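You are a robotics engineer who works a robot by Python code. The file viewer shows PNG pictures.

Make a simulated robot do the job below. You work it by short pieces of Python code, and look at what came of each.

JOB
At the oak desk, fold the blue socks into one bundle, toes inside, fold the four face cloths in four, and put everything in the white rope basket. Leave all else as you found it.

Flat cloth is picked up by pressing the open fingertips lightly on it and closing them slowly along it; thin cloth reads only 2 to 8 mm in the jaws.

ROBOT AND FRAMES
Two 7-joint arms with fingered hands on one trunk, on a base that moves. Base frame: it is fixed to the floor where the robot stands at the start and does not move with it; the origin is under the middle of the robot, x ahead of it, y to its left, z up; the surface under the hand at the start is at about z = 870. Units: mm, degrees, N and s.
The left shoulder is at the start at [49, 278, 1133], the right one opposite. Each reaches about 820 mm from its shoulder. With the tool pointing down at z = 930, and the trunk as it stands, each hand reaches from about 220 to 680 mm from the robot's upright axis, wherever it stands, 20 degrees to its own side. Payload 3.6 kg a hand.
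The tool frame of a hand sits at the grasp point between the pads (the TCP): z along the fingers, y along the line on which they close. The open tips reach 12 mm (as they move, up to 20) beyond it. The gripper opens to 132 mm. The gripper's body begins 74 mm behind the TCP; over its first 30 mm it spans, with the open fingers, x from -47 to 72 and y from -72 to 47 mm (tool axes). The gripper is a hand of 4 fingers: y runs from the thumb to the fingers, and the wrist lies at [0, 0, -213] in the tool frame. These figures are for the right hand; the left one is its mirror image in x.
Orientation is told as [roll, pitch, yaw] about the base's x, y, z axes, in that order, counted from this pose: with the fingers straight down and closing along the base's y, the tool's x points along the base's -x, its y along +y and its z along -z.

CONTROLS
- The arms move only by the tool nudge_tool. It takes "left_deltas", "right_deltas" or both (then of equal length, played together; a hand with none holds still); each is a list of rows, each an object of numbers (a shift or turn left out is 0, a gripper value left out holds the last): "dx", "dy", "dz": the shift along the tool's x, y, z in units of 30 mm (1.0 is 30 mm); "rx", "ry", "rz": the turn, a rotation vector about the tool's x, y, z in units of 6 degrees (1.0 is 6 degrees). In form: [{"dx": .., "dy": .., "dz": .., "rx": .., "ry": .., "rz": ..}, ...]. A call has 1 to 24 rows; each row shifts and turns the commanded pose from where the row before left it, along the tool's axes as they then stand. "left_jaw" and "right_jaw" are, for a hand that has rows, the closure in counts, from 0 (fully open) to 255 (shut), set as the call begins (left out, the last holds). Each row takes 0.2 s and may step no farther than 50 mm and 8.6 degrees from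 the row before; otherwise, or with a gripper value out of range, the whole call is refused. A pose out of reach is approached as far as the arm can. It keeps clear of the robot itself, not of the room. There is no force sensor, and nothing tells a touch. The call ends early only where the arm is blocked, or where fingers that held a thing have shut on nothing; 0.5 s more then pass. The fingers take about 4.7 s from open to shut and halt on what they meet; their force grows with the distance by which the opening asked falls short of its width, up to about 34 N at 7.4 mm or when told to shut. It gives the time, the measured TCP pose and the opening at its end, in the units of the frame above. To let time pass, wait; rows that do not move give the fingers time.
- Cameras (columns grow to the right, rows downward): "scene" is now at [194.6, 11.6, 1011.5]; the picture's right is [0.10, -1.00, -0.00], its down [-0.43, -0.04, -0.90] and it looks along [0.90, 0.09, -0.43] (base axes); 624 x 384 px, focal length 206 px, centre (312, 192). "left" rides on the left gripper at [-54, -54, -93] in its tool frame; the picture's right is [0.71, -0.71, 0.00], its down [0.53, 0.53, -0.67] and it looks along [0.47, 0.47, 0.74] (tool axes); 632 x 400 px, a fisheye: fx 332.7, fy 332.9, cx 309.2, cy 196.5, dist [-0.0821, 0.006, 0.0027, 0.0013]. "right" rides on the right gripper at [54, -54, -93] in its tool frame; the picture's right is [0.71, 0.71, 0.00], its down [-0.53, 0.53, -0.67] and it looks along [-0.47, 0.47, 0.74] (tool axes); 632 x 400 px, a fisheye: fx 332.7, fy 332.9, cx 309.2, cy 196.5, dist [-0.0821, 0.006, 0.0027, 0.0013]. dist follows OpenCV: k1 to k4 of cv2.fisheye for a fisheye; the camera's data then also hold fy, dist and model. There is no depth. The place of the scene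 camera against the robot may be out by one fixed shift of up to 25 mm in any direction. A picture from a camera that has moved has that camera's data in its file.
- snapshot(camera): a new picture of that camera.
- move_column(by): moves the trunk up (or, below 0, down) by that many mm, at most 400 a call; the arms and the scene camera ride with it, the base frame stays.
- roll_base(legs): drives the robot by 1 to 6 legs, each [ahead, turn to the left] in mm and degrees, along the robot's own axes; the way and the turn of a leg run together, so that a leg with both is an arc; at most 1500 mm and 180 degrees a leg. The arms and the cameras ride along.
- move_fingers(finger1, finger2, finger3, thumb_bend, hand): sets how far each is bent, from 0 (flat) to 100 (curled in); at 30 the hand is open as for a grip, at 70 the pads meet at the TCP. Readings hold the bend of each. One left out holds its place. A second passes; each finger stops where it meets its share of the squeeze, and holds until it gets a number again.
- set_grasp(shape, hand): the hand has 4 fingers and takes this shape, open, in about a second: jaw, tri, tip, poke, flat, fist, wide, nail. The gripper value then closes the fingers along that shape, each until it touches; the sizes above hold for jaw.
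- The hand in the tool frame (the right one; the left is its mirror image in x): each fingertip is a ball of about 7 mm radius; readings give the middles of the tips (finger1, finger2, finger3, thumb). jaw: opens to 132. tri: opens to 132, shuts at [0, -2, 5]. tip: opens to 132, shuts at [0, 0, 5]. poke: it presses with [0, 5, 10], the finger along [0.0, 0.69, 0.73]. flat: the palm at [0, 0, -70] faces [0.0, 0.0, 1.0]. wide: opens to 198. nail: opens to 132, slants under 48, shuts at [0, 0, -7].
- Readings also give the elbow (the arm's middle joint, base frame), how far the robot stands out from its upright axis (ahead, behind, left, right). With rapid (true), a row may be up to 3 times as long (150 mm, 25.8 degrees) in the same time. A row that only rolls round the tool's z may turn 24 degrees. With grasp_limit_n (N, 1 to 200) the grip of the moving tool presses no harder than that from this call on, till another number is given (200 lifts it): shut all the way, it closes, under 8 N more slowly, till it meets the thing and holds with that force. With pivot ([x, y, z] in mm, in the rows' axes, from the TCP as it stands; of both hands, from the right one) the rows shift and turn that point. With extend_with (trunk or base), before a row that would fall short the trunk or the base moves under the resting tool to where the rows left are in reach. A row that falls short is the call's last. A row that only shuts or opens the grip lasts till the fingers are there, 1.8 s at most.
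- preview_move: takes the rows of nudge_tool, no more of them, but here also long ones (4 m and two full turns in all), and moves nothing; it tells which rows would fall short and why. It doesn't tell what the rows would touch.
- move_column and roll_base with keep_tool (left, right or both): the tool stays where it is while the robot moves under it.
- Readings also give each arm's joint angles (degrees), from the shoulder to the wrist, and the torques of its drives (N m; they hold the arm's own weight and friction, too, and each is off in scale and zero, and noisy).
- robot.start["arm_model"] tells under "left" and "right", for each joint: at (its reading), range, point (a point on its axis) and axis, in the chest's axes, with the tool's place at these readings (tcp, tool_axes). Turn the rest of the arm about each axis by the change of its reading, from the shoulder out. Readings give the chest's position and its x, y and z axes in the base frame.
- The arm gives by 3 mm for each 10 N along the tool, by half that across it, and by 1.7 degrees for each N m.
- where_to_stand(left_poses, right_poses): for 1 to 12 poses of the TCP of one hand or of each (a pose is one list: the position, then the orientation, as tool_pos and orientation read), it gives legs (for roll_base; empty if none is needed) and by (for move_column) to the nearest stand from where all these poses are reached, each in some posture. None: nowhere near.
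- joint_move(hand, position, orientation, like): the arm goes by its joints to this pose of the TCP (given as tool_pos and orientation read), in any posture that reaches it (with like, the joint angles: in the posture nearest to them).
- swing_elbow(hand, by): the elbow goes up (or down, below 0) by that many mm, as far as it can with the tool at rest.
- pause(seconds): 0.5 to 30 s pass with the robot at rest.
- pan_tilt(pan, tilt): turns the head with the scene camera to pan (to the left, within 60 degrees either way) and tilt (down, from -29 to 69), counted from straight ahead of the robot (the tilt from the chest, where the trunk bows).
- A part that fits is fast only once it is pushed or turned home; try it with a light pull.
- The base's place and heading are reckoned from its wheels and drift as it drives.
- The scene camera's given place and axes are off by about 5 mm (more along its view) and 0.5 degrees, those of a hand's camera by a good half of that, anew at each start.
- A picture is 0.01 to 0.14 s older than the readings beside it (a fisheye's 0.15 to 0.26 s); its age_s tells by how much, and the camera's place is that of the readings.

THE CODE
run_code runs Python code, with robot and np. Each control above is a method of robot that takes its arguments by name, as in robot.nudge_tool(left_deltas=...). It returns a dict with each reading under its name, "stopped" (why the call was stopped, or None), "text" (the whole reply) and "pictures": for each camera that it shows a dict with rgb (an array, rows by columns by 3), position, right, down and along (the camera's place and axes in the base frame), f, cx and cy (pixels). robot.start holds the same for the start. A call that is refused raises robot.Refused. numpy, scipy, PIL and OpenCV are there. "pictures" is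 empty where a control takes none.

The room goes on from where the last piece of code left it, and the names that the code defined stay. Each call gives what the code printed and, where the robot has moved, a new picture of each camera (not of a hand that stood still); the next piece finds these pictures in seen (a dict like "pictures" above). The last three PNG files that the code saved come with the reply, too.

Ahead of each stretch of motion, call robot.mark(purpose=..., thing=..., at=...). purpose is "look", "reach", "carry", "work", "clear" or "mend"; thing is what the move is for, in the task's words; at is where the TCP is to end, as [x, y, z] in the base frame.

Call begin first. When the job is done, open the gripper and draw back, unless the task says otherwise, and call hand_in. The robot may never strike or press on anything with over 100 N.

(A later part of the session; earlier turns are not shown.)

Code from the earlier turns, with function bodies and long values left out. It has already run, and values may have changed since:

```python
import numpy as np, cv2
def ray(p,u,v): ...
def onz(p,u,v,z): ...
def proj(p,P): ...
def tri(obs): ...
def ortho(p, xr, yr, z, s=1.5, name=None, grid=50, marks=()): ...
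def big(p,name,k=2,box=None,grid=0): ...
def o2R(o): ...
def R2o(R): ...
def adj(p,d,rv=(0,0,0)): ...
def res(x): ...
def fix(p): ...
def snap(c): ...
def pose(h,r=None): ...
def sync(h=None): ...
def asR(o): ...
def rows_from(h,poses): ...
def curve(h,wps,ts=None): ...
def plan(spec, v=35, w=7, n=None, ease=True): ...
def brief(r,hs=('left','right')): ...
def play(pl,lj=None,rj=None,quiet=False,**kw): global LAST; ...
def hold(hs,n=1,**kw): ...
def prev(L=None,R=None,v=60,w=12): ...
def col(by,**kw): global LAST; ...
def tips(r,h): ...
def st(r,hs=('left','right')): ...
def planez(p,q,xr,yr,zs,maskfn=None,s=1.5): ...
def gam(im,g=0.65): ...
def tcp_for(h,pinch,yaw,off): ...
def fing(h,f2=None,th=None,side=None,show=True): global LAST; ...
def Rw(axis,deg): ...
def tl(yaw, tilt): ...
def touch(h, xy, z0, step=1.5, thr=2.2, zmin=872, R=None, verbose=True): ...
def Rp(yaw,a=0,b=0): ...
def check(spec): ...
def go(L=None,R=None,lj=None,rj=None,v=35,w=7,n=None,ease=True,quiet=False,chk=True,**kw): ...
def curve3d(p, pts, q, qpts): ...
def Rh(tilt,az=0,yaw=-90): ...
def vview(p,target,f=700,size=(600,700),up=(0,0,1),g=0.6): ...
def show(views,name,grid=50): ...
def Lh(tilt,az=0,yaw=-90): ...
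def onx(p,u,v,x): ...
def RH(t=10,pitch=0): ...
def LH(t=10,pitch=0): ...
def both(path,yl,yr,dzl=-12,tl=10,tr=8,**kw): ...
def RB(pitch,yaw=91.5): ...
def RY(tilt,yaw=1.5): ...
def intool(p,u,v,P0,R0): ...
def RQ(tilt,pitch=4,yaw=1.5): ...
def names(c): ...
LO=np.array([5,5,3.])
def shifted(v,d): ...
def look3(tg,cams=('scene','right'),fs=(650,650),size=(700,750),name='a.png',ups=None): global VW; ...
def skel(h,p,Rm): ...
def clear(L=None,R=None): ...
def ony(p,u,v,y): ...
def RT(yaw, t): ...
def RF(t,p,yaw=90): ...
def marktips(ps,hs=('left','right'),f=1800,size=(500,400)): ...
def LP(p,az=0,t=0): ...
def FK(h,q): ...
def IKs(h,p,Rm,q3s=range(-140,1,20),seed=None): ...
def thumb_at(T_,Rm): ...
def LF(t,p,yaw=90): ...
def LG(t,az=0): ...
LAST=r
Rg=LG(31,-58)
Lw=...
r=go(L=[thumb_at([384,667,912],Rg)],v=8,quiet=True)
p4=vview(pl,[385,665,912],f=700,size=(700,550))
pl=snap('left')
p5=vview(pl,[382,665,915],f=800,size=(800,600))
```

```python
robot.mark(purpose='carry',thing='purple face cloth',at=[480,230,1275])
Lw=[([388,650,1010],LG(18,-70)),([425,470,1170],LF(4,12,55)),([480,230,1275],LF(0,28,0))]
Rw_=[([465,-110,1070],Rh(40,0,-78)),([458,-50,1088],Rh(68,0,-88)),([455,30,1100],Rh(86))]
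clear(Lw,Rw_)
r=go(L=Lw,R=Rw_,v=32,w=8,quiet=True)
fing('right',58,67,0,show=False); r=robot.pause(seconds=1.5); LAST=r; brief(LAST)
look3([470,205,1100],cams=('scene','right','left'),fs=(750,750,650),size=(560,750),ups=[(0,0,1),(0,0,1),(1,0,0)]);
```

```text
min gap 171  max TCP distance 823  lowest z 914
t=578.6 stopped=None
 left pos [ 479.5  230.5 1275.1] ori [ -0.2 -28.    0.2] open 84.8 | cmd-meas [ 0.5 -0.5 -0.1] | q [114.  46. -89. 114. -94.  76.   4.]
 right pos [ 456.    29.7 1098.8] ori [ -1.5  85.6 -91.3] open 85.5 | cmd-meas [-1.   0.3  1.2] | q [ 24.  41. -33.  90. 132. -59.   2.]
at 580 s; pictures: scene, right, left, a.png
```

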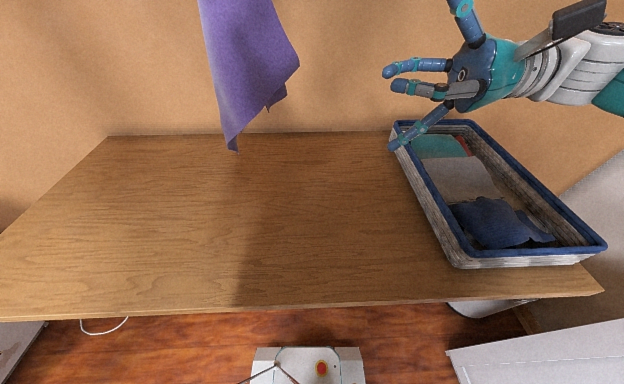

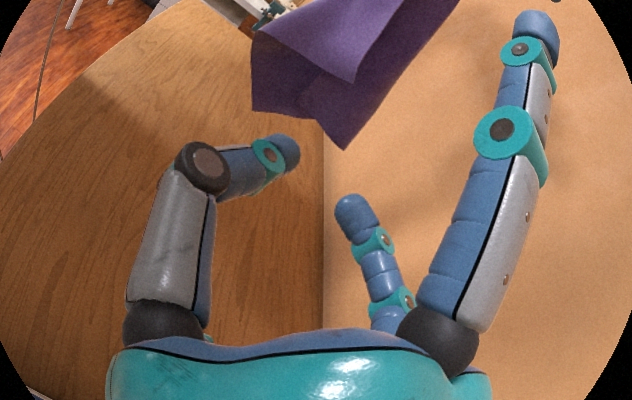

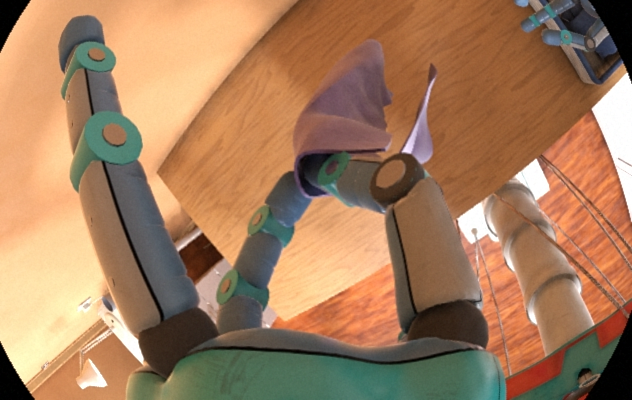

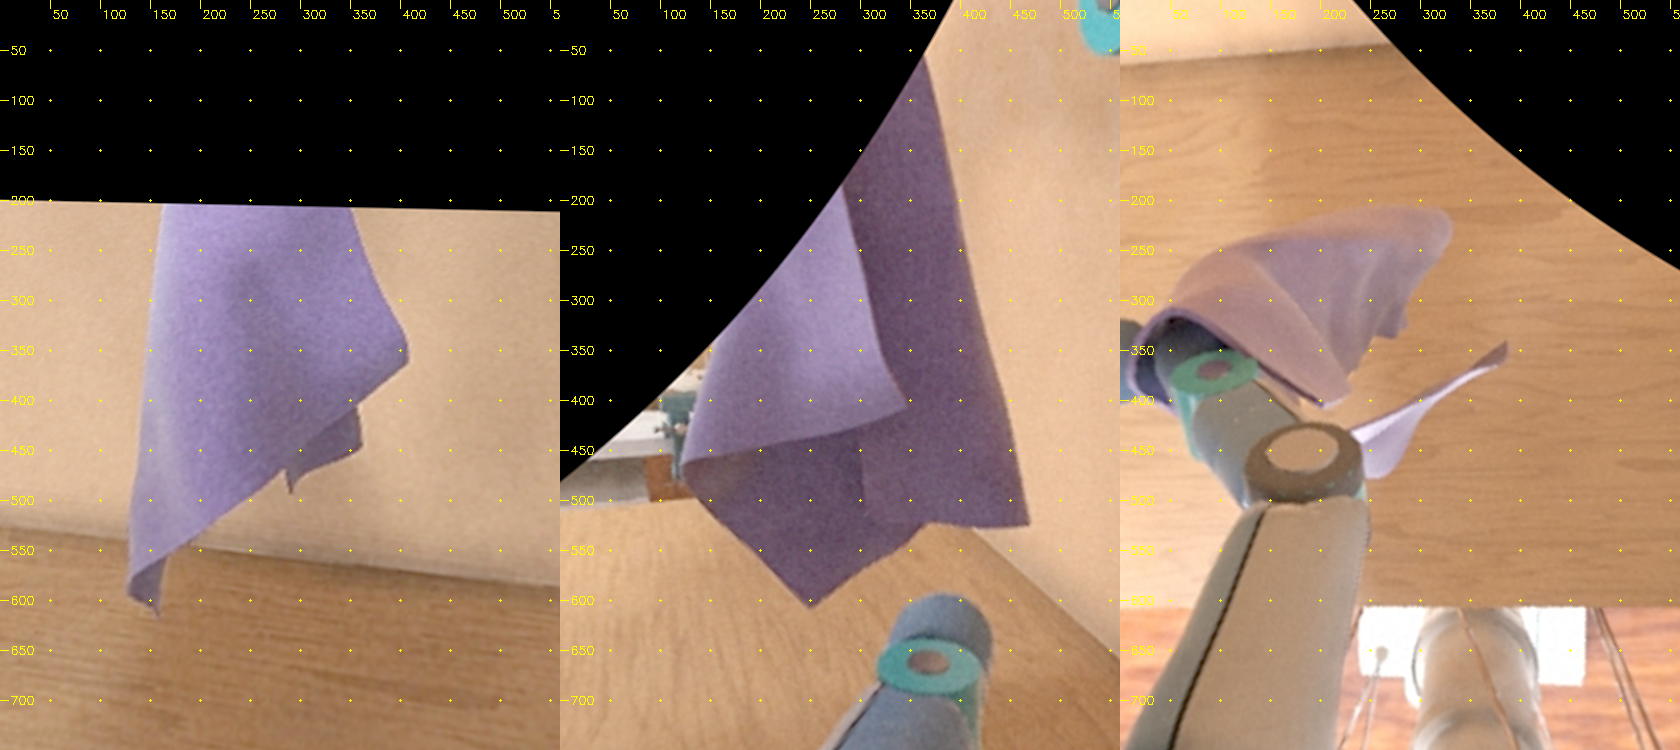

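```python
a,b,c=VW
print('corner',tri([(a,409,360),(b,347,404)]),tri([(shifted(c,-LO),387,342),(b,347,404)]))
print('lobe',tri([(a,361,446),(b,470,523)]))
curve3d(a,[(403,330),(385,295),(368,255),(352,212)],b,[(347,404),(322,360),(303,290),(290,230),(282,185)]);
curve3d(b,[(320,414),(290,425),(240,436),(180,449)],a,[(409,360),(357,402),(285,468),(220,515),(150,568),(128,593)]);
```

```text
corner (array([ 478.7,  153.1, 1104.4]), [3.1, 3.1]) (array([ 478.9,  154.3, 1101. ]), [0.5, 0.5])
lobe (array([ 536.7,  178.8, 1043.9]), [1.2, 1.2])
  (403, 330) (array([ 468.5,  155.9, 1122.5]), [0.1, 0.1])
  (385, 295) (array([ 466.5,  163.2, 1136.3]), [0.0, 0.0])
  (368, 255) (array([ 464.7,  170. , 1151.5]), [0.0, 0.0])
  (352, 212) (array([ 463.4,  176.3, 1167.1]), [0.1, 0.1])
  (320, 414) (array([ 474.1,  168.1, 1094.5]), [0.1, 0.1])
  (290, 425) (array([ 465.9,  175.4, 1089.3]), [0.0, 0.0])
  (240, 436) (array([ 450.3,  182.9, 1084.5]), [0.1, 0.1])
  (180, 449) (array([ 430.8,  192.9, 1078.2]), [0.0, 0.0])
at 580 s; pictures: none, as the robot has not moved
```

```python
robot.mark(purpose='reach',thing='purple face cloth',at=[469,162,1110])
Rw_=[([480,90,1108],Rh(85,20)),([490,127,1110],Rh(84,32))]
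clear(None,Rw_)
r=go(R=Rw_,v=22,w=6,quiet=True); brief(r,['right']); print(tips(r,'right'))
bP=b
look3([474,158,1106],cams=('scene','right'),fs=(1500,800),size=(700,600));
```

```text
min gap 89  max TCP distance 259  lowest z 994
t=582.2 stopped=None
 right pos [ 490.8  126.1 1108.8] ori [ -1.4  84.  -59.5] open 85.5 | cmd-meas [-0.8  0.9  1.2] | q [ 56.  16. -43.  39. 132. -96. -11.]
[[ 490.8  125.4 1206.7]
 [ 511.5  146.1 1107.7]
 [ 502.9  106.6 1012.4]
 [ 479.   124.5 1108.5]]
at 582 s; pictures: scene, right, a.png
```

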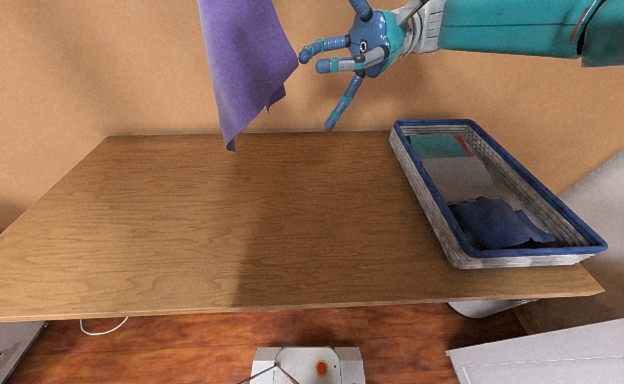

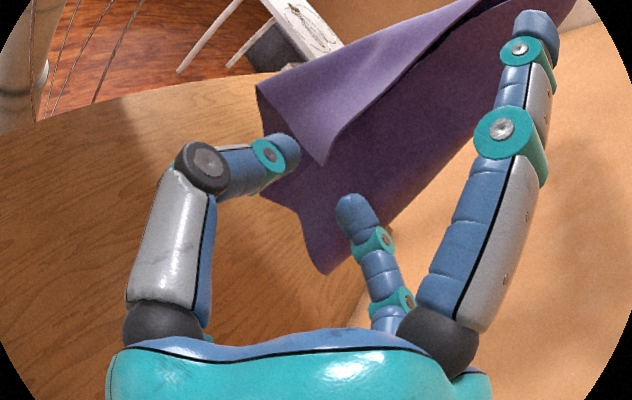

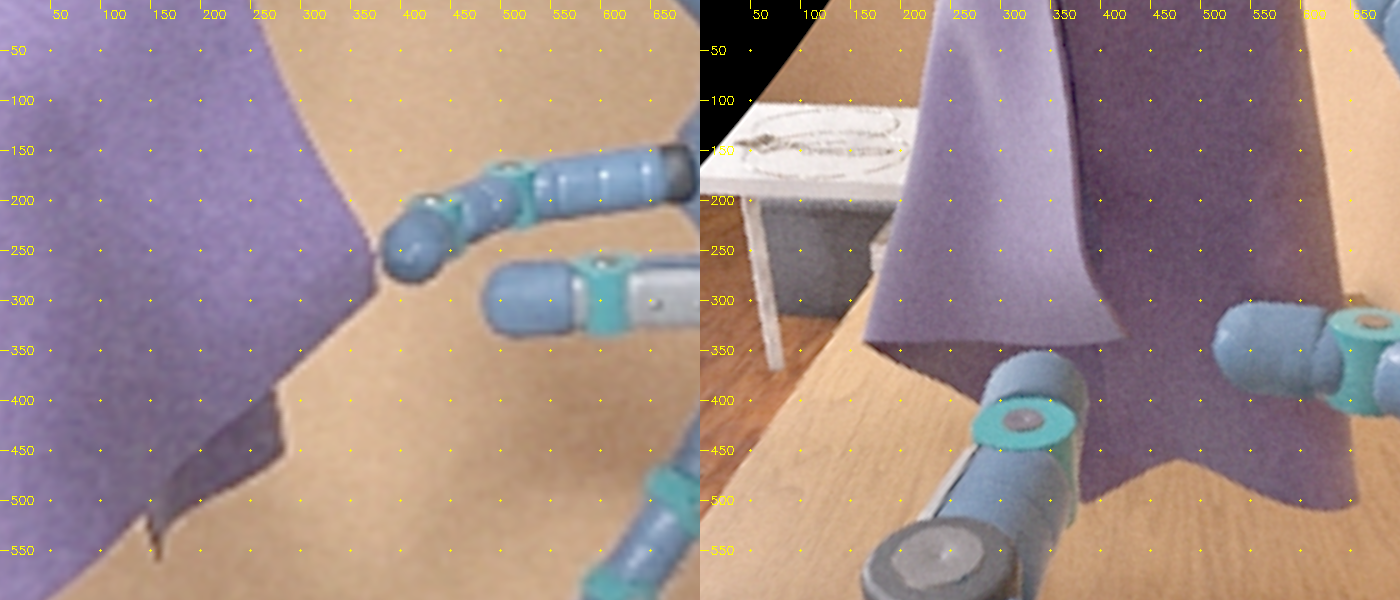

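```python
a,b=VW
tp=tips(LAST,'right'); print(proj(a,tp[1]),proj(a,tp[3]))
print('corner',tri([(a,377,290),(b,426,337)]),tri([(bP,347,404),(b,426,337)]))
curve3d(a,[(370,240),(340,190),(305,130)],b,[(426,337),(385,265),(376,190),(368,110),(355,20)]);
curve3d(b,[(395,342),(360,343),(300,342)],a,[(377,290),(275,385),(150,510),(50,598)]);
```

```text
[415.4 244.5] [516.3 284.6]
corner (array([ 488.8,  153. , 1102.9]), [0.9, 0.9]) (array([ 486.8,  172.6, 1093.7]), [2.7, 2.7])
  (370, 240) (array([ 480.5,  154.4, 1116.9]), [0.0, 0.0])
  (340, 190) (array([ 478.3,  160.3, 1127.7]), [0.1, 0.1])
  (305, 130) (array([ 476. ,  167. , 1140.3]), [0.0, 0.0])
  (395, 342) (array([ 482.2,  164.7, 1093.9]), [0.0, 0.0])
  (360, 343) (array([ 474.5,  170.9, 1089.7]), [0.0, 0.0])
  (300, 342) (array([ 460. ,  179.3, 1084.4]), [0.0, 0.0])
at 582 s; pictures: none, as the robot has not moved
```

```python
r=go(R=[([481,165,1110.5],Rh(84,32))],v=12,w=4,quiet=True); print(tips(r,'right'))
fing('right',71,None,None)
look3([476,163,1108],cams=('scene','right'),fs=(1500,600),size=(700,500));
```

```text
[[ 482.5  164.1 1207.3]
 [ 503.2  184.5 1108.3]
 [ 494.5  144.9 1013. ]
 [ 470.7  163.  1109.1]]
t 584.7 right open 85.5 bend [0.0, 71.0, 0.0, 67.0] tips [[97.3, -0.6, -10.8], [0.2, 5.3, 5.0], [-98.3, 0.2, -12.7], [0.2, -10.9, 4.9]] pos [482.7, 164.8, 1109.1] None
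at 585 s; pictures: scene, right, a.png
```

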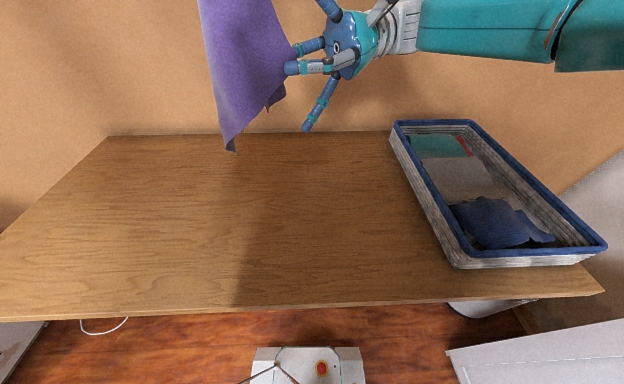

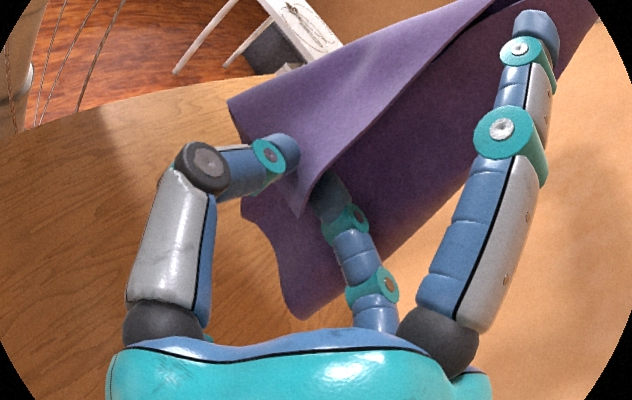

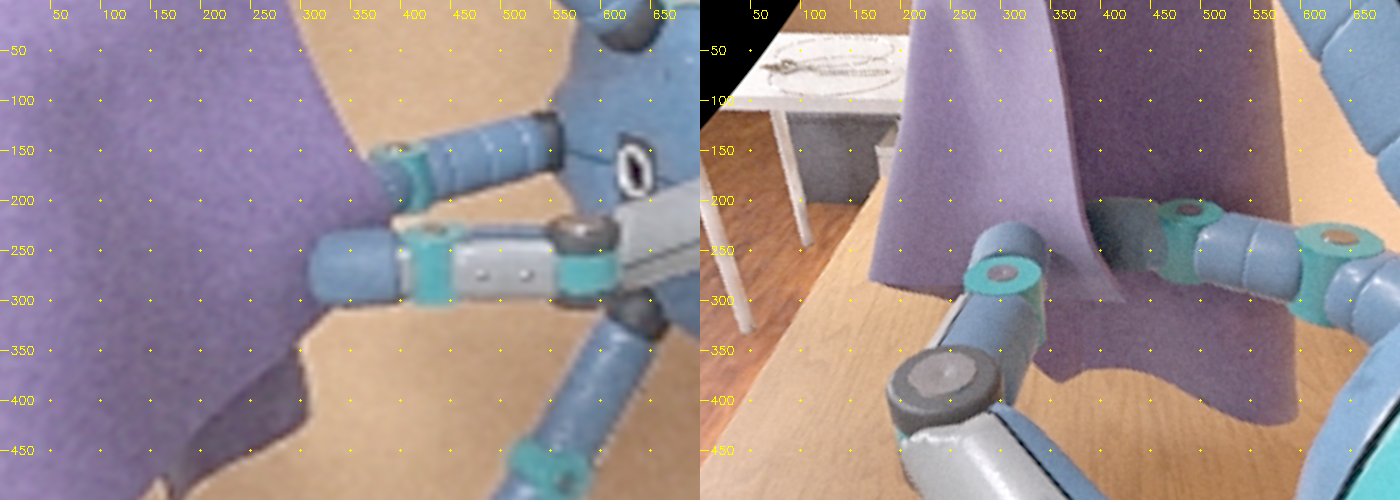

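```python
fing('right',76,76,0)
tp=np.array(LAST['right_fingertips']); held=np.linalg.norm(tp[1]-tp[3])>9.5
Lw=[([462,228,1262],LF(10,18,35)),([432,232,1228],LF(25,7,70)),([392,226,1169],LF(38,0,90))]
Rw_=[([452,130,1113],Rh(78,20)),([416,80,1130],Rh(54,6)),([385,40,1165],Rh(22))]
o=clear(Lw,Rw_)
robot.mark(purpose='work',thing='purple face cloth',at=[385,40,1165])
if held and o[:,0].min()>9:
    r=go(L=Lw,R=Rw_,v=22,w=7,quiet=True); r=robot.pause(seconds=0.5); LAST=r; brief(r)
    ps=snap('scene'); v1=vview(ps,[385,145,1050],f=500,size=(800,750)); show([v1],'a.png')
```

```text
t 585.6 right open 84.8 bend [0.0, 71.0, 0.0, 68.0] tips [[97.3, -0.6, -10.8], [1.2, 6.2, 3.0], [-98.3, 0.2, -12.7], [0.4, -5.5, 3.8]] pos [482.7, 164.7, 1109.1] None
min gap 17  max TCP distance 186  lowest z 1003
t=591.0 stopped=None
 left pos [ 392.2  226.6 1169.1] ori [ 0.  38.  89.9] open 84.8 | cmd-meas [-0.2 -0.6 -0.1] | q [ 84.  62. -85. 126. -80.  39.  74.]
 right pos [ 387.2   39.7 1164. ] ori [ -0.4  21.7 -90.1] open 84.8 | cmd-meas [-2.2  0.3  1. ] | q [ 70.  56. -61. 125.  92. -73.  81.]
at 591 s; pictures: scene, right, left, a.png
```

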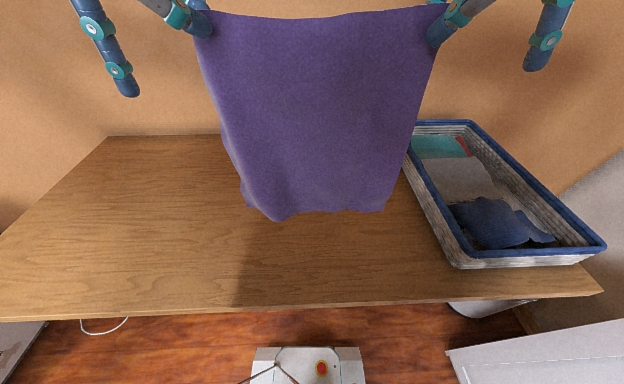

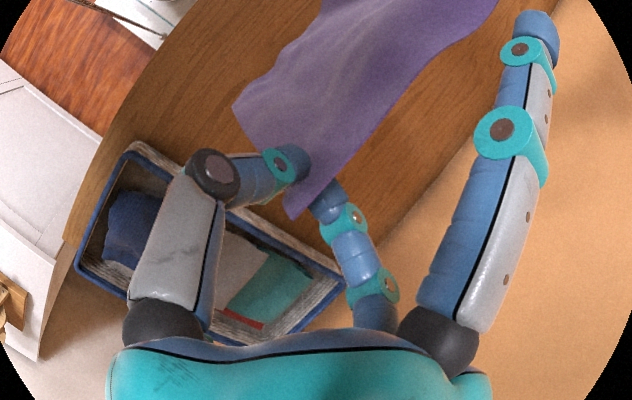

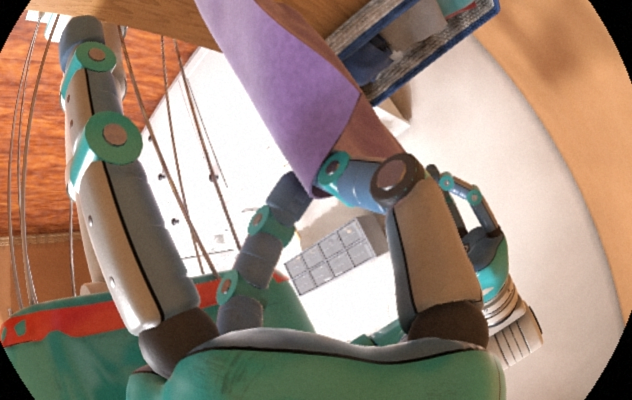

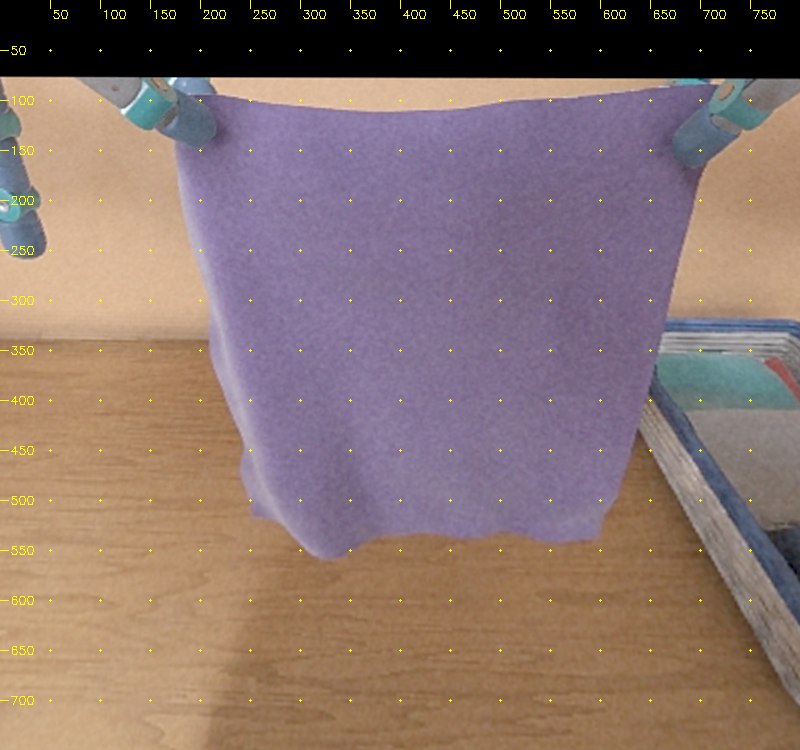

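```python
path=[(360,120,1145,0,-6),(348,135,1110,0,-12),(349,88,1106,0,-12),(385,40,1097,2,-6),(420,32,1085,5,0)]
Lw=[([x+6,y+186,z+4+dz],LF(38,p)) for x,y,z,p,dz in path]; Rw_=[([x,y,z],RH(22,p)) for x,y,z,p,dz in path]
o=clear(Lw,Rw_)
robot.mark(purpose='work',thing='purple face cloth',at=[420,32,1085])
if o[:,0].min()>8:
    r=go(L=Lw,R=Rw_,v=22,w=6,quiet=True); brief(r)
    look3([400,150,950],cams=('scene','right'),fs=(750,700),size=(750,650),ups=[(0,0,1),(1,0,0)]);
```

```text
min gap 10  max TCP distance 186  lowest z 1027
t=594.6 stopped=None
 left pos [ 426.1  217.9 1088.9] ori [-6.6 37.9 85.9] open 84.8 | cmd-meas [-0.1  0.1  0.1] | q [ 76.  55. -89. 117. -95.  33.  74.]
 right pos [ 421.    31.7 1084.2] ori [  5.2  21.8 -87.9] open 84.8 | cmd-meas [-1.   0.3  0.8] | q [ 63.  55. -69. 120.  78. -64.  75.]
at 595 s; pictures: scene, right, left, a.png
```

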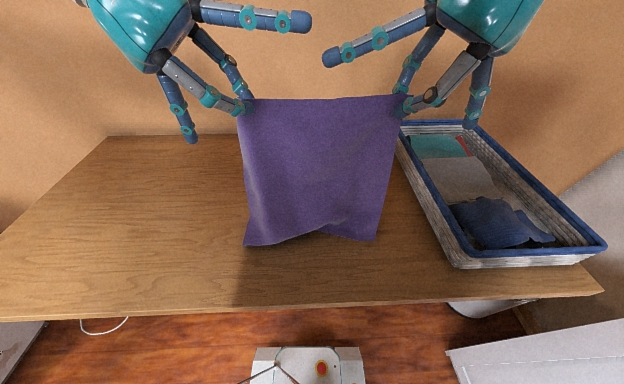

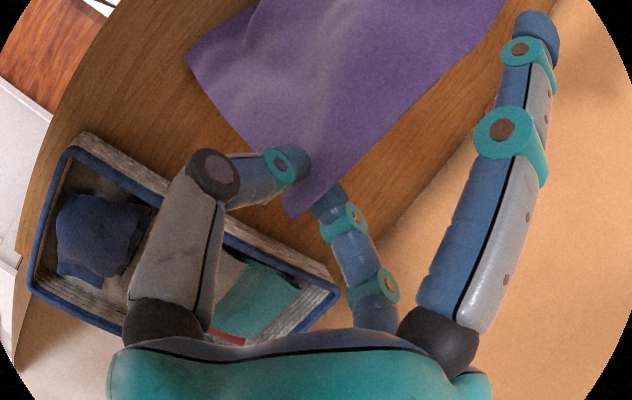

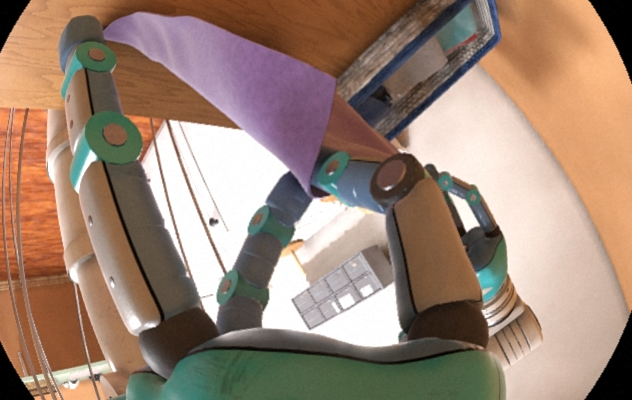

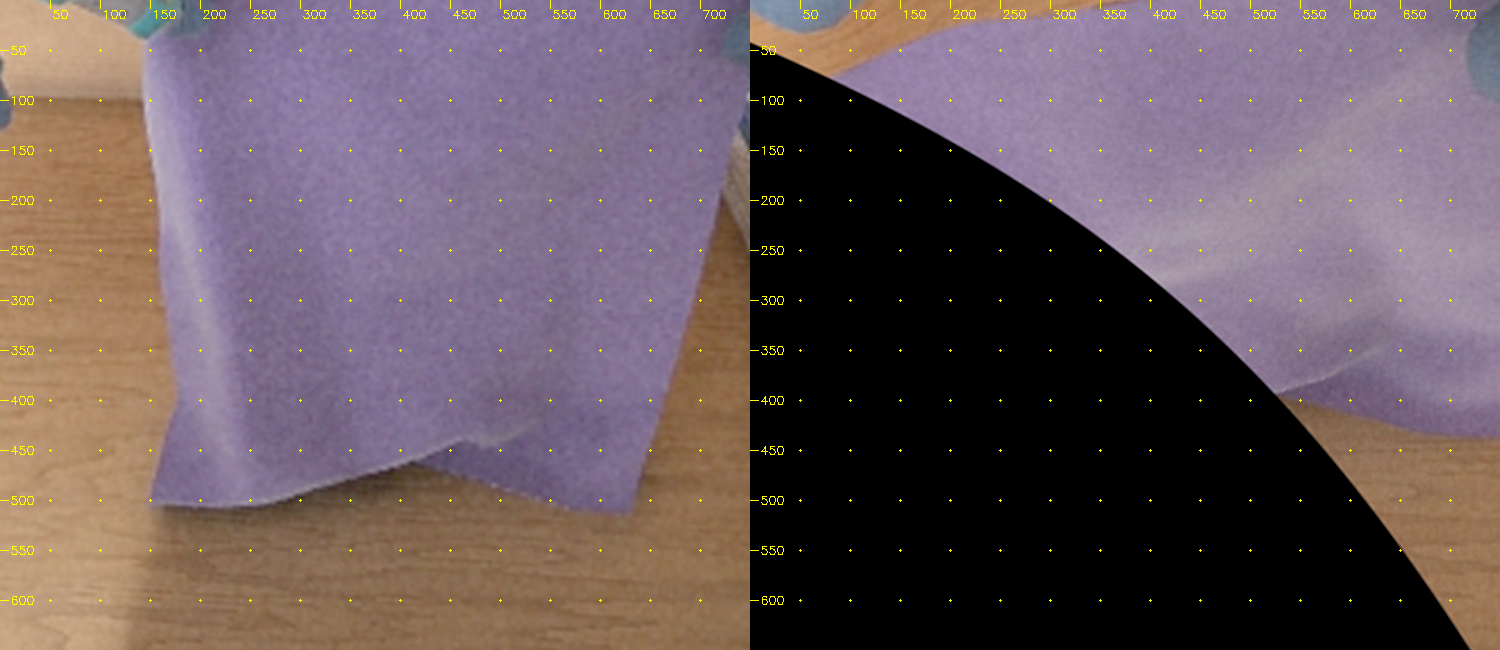

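```python
path=[(455,42,1086,6,0),(490,46,1078,8,0)]
Lw=[([x+6,y+187,z+4+dz],LF(38,p)) for x,y,z,p,dz in path]; Rw_=[([x,y,z],RH(22,p)) for x,y,z,p,dz in path]
r=go(L=Lw,R=Rw_,v=22,w=6,quiet=True); brief(r)
look3([450,150,930],cams=('scene','right'),fs=(950,700),size=(750,650),ups=[(0,0,1),(1,0,0)]);
```

```text
t=597.1 stopped=None
 left pos [ 496.8  232.9 1082.5] ori [-10.2  37.7  83.6] open 84.8 | cmd-meas [-0.8  0.1 -0.5] | q [ 75.  53. -86. 103. -81.  35.  53.]
 right pos [ 491.3   46.  1077.8] ori [  8.2  21.7 -86.8] open 84.8 | cmd-meas [-1.3  0.   0.2] | q [ 66.  48. -69. 104.  80. -63.  66.]
at 597 s; pictures: scene, right, left, a.png
```

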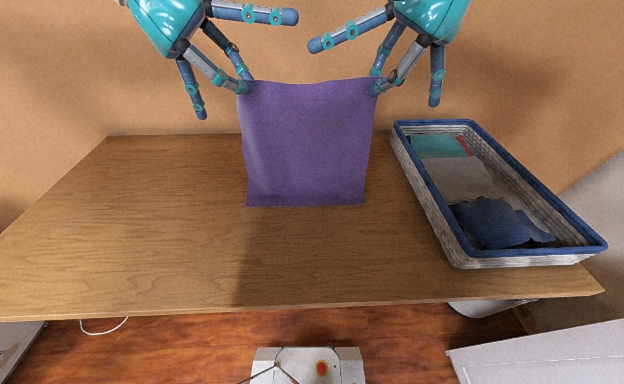

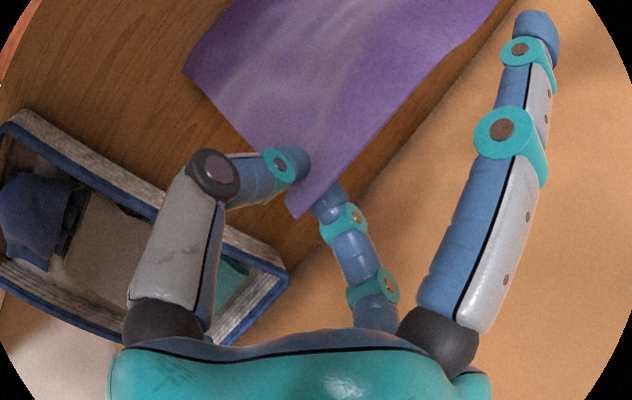

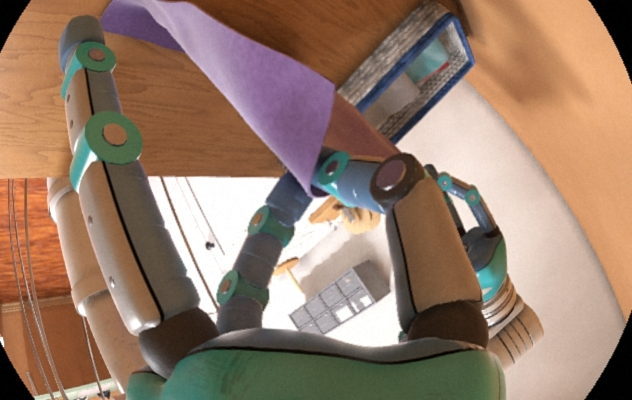

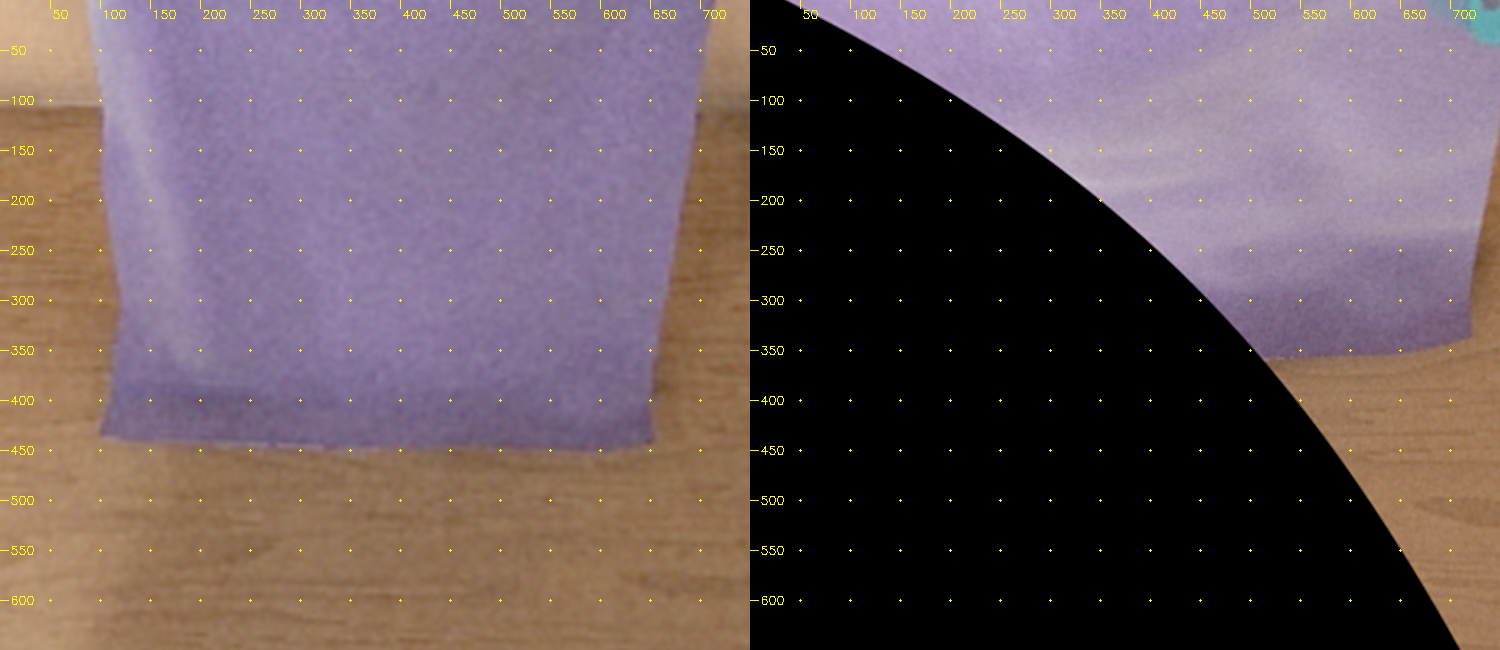

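```python
a=VW[0]; c1=onz(a,101,436,871); c2=onz(a,654,442,871); print(c1,c2)
hx=(c1[0]+c2[0])/2
path=[(hx+102,43,1036,12,0),(hx+158,42,988,15,0)]
Lw=[([x+6,y+187,z+4+dz],LF(38,p)) for x,y,z,p,dz in path]; Rw_=[([x,y,z],RH(22,p)) for x,y,z,p,dz in path]
clear(Lw,Rw_)
robot.mark(purpose='work',thing='purple face cloth',at=[float(hx+158),42,988])
r=go(L=Lw,R=Rw_,v=22,w=6,quiet=True); brief(r)
ps=snap('scene'); ortho(ps,(380,660),(-30,320),871,s=3,name='a.png')
show(marktips(ps,f=1500,size=(750,450)),'b.png')
```

```text
[435.  267.9 871. ] [443.8  29.5 871. ]
min gap 17  max TCP distance 187  lowest z 931
t=599.4 stopped=None
 left pos [603.5 228.7 993.1] ori [-18.9  36.6  78.7] open 84.8 | cmd-meas [-0.1  0.3 -1.1] | q [ 64.  35. -79.  67. -73.  36.  23.]
 right pos [597.7  41.9 986.9] ori [ 15.7  21.  -84.3] open 84.8 | cmd-meas [-0.3  0.1  1.1] | q [ 62.  34. -72.  72.  78. -51.  44.]
at 600 s; pictures: scene, right, left, a.png, b.png
```

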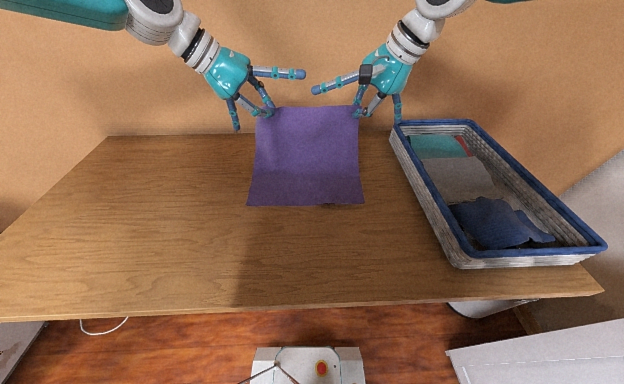

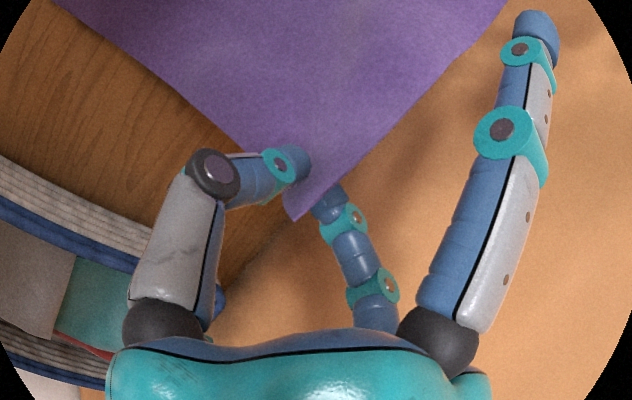

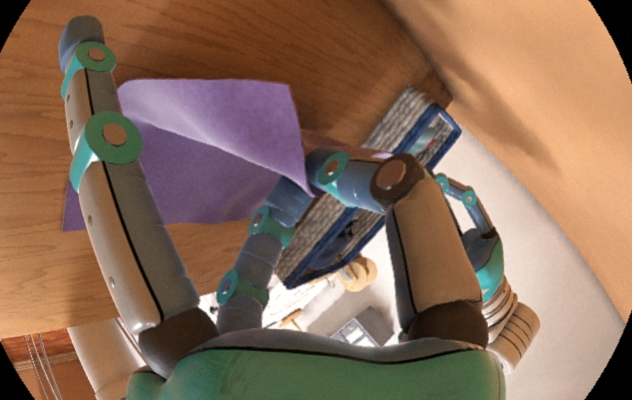

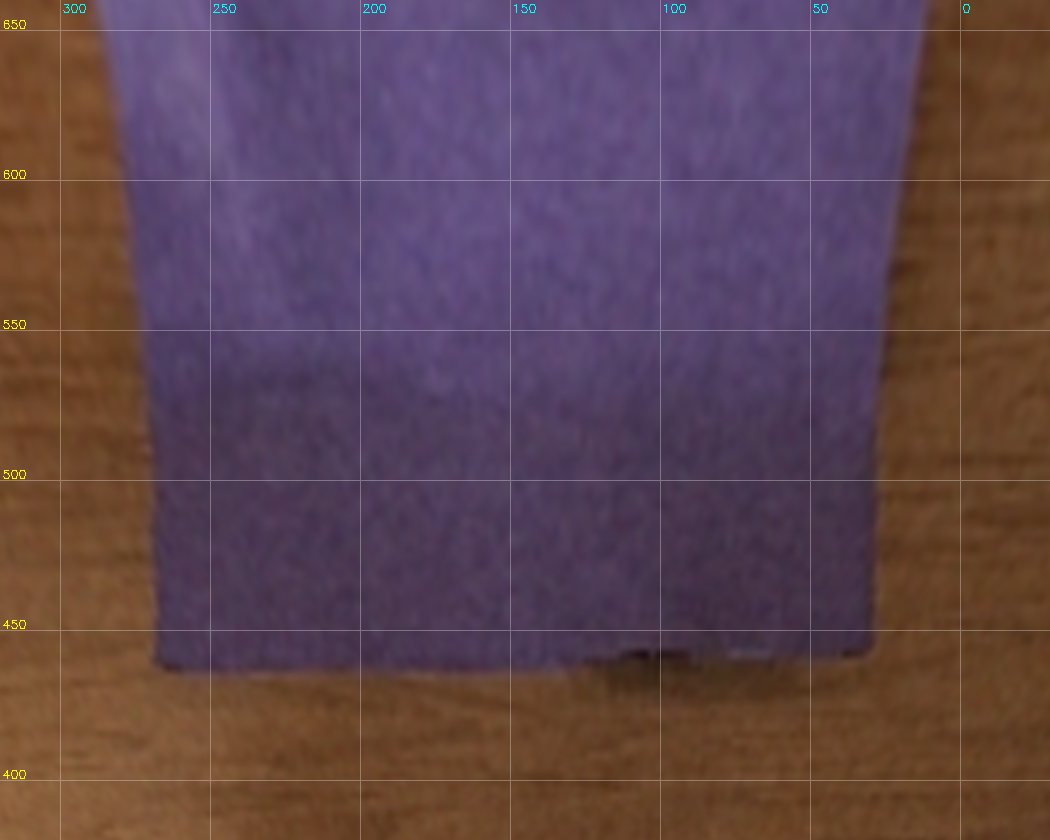

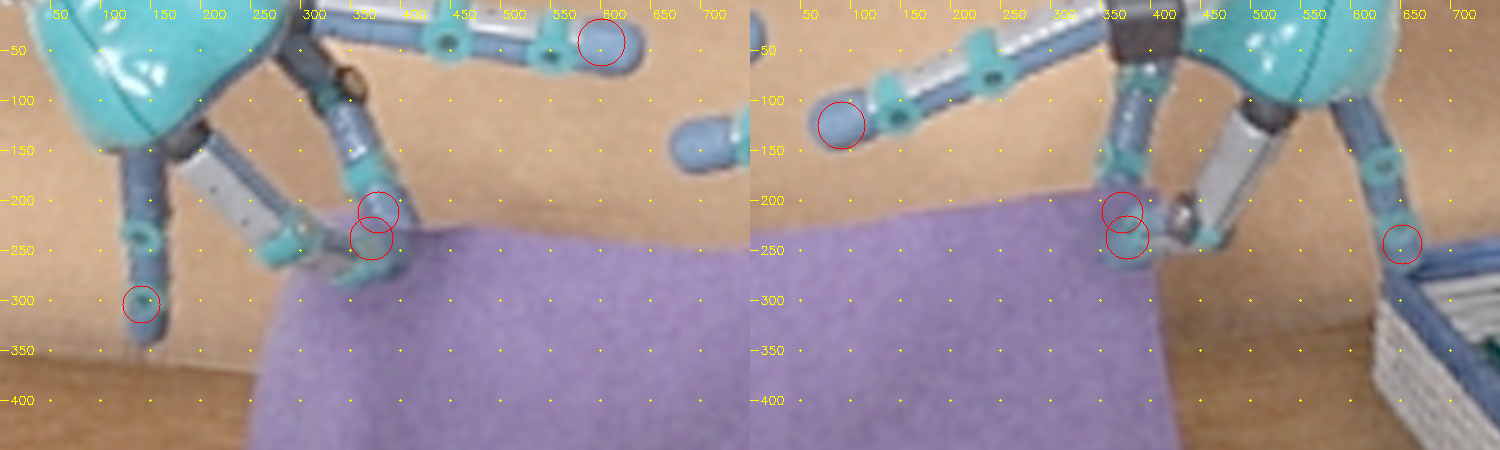

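```python
azl,azr=-38,6
Rw_=[([581,42,978],RH(20,20)),([536,41,950],Rw([0,0,1],azr*0.4)@RH(12,30)),([496,41,917],Rw([0,0,1],azr*0.8)@RH(5,38)),([474,41,893],Rw([0,0,1],azr)@RH(1,41))]
Lw=[([580,228,983],Rw([0,0,1],azl*0.15)@LF(34,20)),([530,228,955],Rw([0,0,1],azl*0.55)@LF(20,29)),([489,228,922],Rw([0,0,1],azl*0.9)@LF(8,37)),([467,228,898],Rw([0,0,1],azl)@LF(1,41))]
o=clear(Lw,Rw_); print(o[::2].round().tolist())
robot.mark(purpose='work',thing='purple face cloth',at=[474,41,893])
if o[:,0].min()>8:
    r=go(L=Lw,R=Rw_,v=18,w=6,quiet=True); brief(r)
    ps=snap('scene'); ortho(ps,(390,630),(-30,320),873,s=3,name='a.png')
```

```text
min gap 16  max TCP distance 187  lowest z 875
[[16.0, 187.0, 930.0], [16.0, 186.0, 929.0], [18.0, 186.0, 928.0], [20.0, 187.0, 926.0], [23.0, 187.0, 924.0], [28.0, 187.0, 919.0], [33.0, 187.0, 907.0], [36.0, 187.0, 892.0], [36.0, 187.0, 875.0]]
t=602.9 stopped=None
 left pos [466.7 227.9 899. ] ori [-40.9   0.9  51.2] open 84.8 | cmd-meas [ 0.3  0.1 -1. ] | q [  33.   34.  -69.  100. -164.   46.   43.]
 right pos [474.   40.6 893.2] ori [ 40.7   0.6 -83.3] open 84.8 | cmd-meas [ 0.   0.4 -0.2] | q [ 43.  32. -84. 100.   4. -68.  91.]
at 603 s; pictures: scene, right, left, a.png
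```

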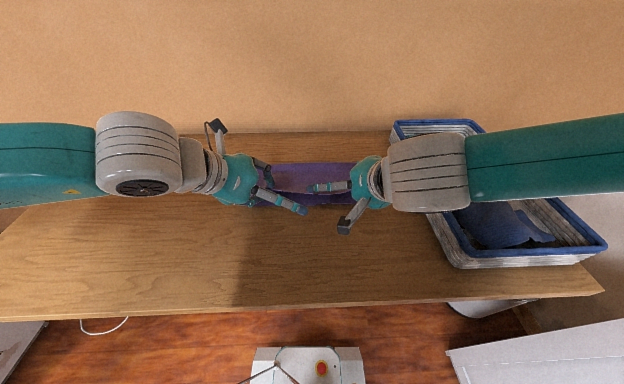

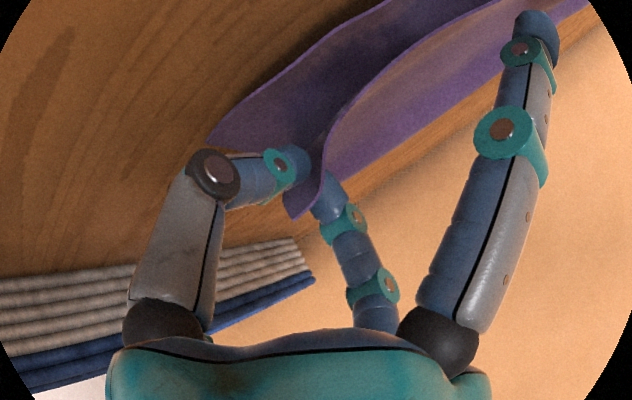

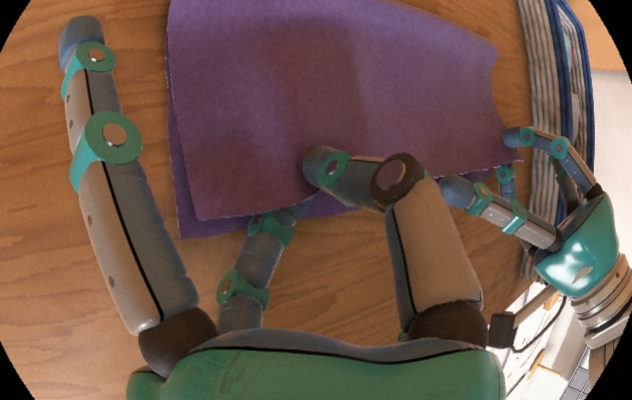

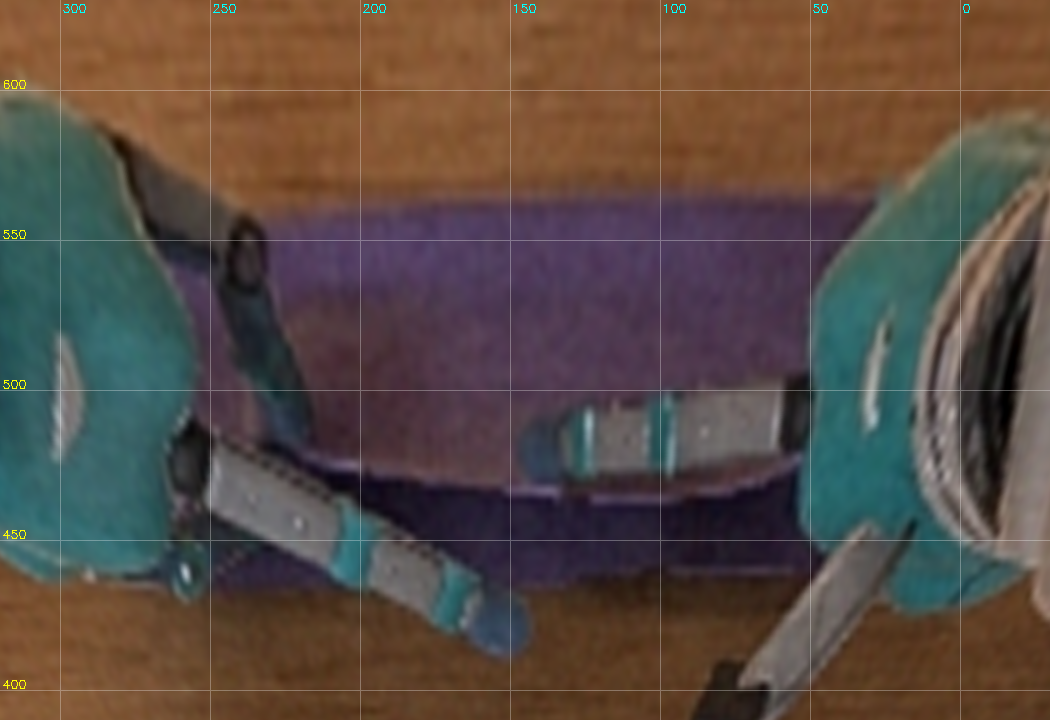

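```python
RR=Rw([0,0,1],azr)@RH(1,41); RL=Rw([0,0,1],azl)@LF(1,41)
Rw_=[([443,40,900],RR),([425,38,936],RR),([445,60,995],Rw([0,1,0],-20)@Rp(-50)),([490,142,990],Rp(1))]
Lw=[([434,234,904],RL),([418,250,942],Rw([0,0,1],azl)@LF(3,38)),([400,330,1020],Rw([0,0,1],-20)@LF(12,20)),([380,430,1080],LF(12,10,55))]
check({'left':Lw,'right':Rw_})
r=go(L=[([460,228,898],RL)],R=[([467,41,893],RR)],v=8,quiet=True)
robot.mark(purpose='clear',thing='purple face cloth',at=[490,142,990])
fing('right',56,67,0,show=False); fing('left',67,56,0,show=False)
o=clear(Lw,Rw_)
r=go(L=Lw,R=Rw_,v=32,w=8,quiet=True); brief(r)
ps=snap('scene'); ortho(ps,(390,630),(-30,320),873,s=3,name='a.png')
```

```text
Traceback (most recent call last):
  File "code210", line 4, in <module>
    check({'left':Lw,'right':Rw_})
    ~~~~~^^^^^^^^^^^^^^^^^^^^^^^^^
  File "code66", line 8, in check
    if 'fall short' in r['text']: raise RuntimeError(r['text'])
                                  ^^^^^^^^^^^^^^^^^^^^^^^^^^^^^
RuntimeError: left hand would fall short: row 1 (row 1: joint 5 at its end (1 is at the shoulder); short by 10.0 mm and 0.0 degrees; another posture of the arm reaches the last pose; with extend_with the robot looks for a place from which the rows are in reach)
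left fingertips at the last pose, as now bent (base frame): [[437.0, 511.0, 1084.0], [375.0, 433.0, 1075.0], [319.0, 353.0, 1099.0], [386.0, 426.0, 1078.0]]
right fingertips at the last pose, as now bent (base frame): [[393.0, 140.0, 1000.0], [490.0, 148.0, 985.0], [589.0, 143.0, 1000.0], [491.0, 135.0, 985.0]]
at 603 s; pictures: scene
```

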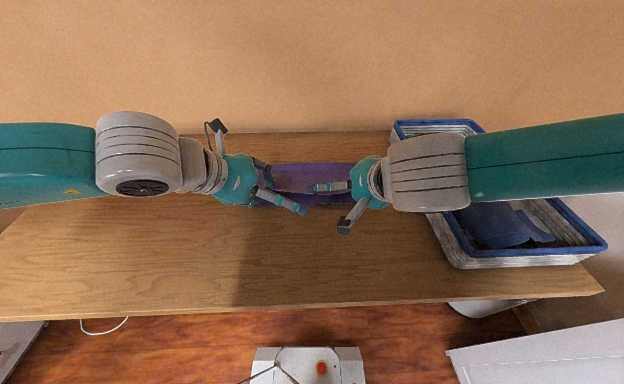

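```python
RL1=Rw([0,0,1],-40)@LF(2,39)
Lw=[([434,234,905],Rw([0,0,1],-43)@LF(3,35)),([418,250,942],Rw([0,0,1],-42)@LF(6,31)),([400,330,1020],Rw([0,0,1],-25)@LF(14,15)),([380,430,1080],LF(12,6,55))]
check({'left':[([460,228,898],RL1)]+Lw,'right':[([467,41,893],RR)]+Rw_})
r=go(L=[([460,228,898],RL1)],R=[([467,41,893],RR)],v=8,quiet=True)
robot.mark(purpose='clear',thing='purple face cloth',at=[490,142,990])
fing('right',56,67,0,show=False); fing('left',67,56,0,show=False)
o=clear(Lw,Rw_)
r=go(L=Lw,R=Rw_,v=32,w=8,quiet=True); brief(r)
ps=snap('scene'); ortho(ps,(390,630),(-30,320),873,s=3,name='a.png')
```

```text
min gap 44  max TCP distance 321  lowest z 876
t=610.4 stopped=None
 left pos [ 380.1  430.3 1080.4] ori [-12.1   6.3  53.8] open 89.0 | cmd-meas [-0.1 -0.3 -0.4] | q [  47.   79.  -58.  132. -101.   68.   28.]
 right pos [491.1 140.9 988.4] ori [-0.1  0.2  1. ] open 85.6 | cmd-meas [-1.1  1.1  1.6] | q [ 76.  15. -84.  71.  80. -75. -20.]
at 610 s; pictures: scene, right, left, a.png
```

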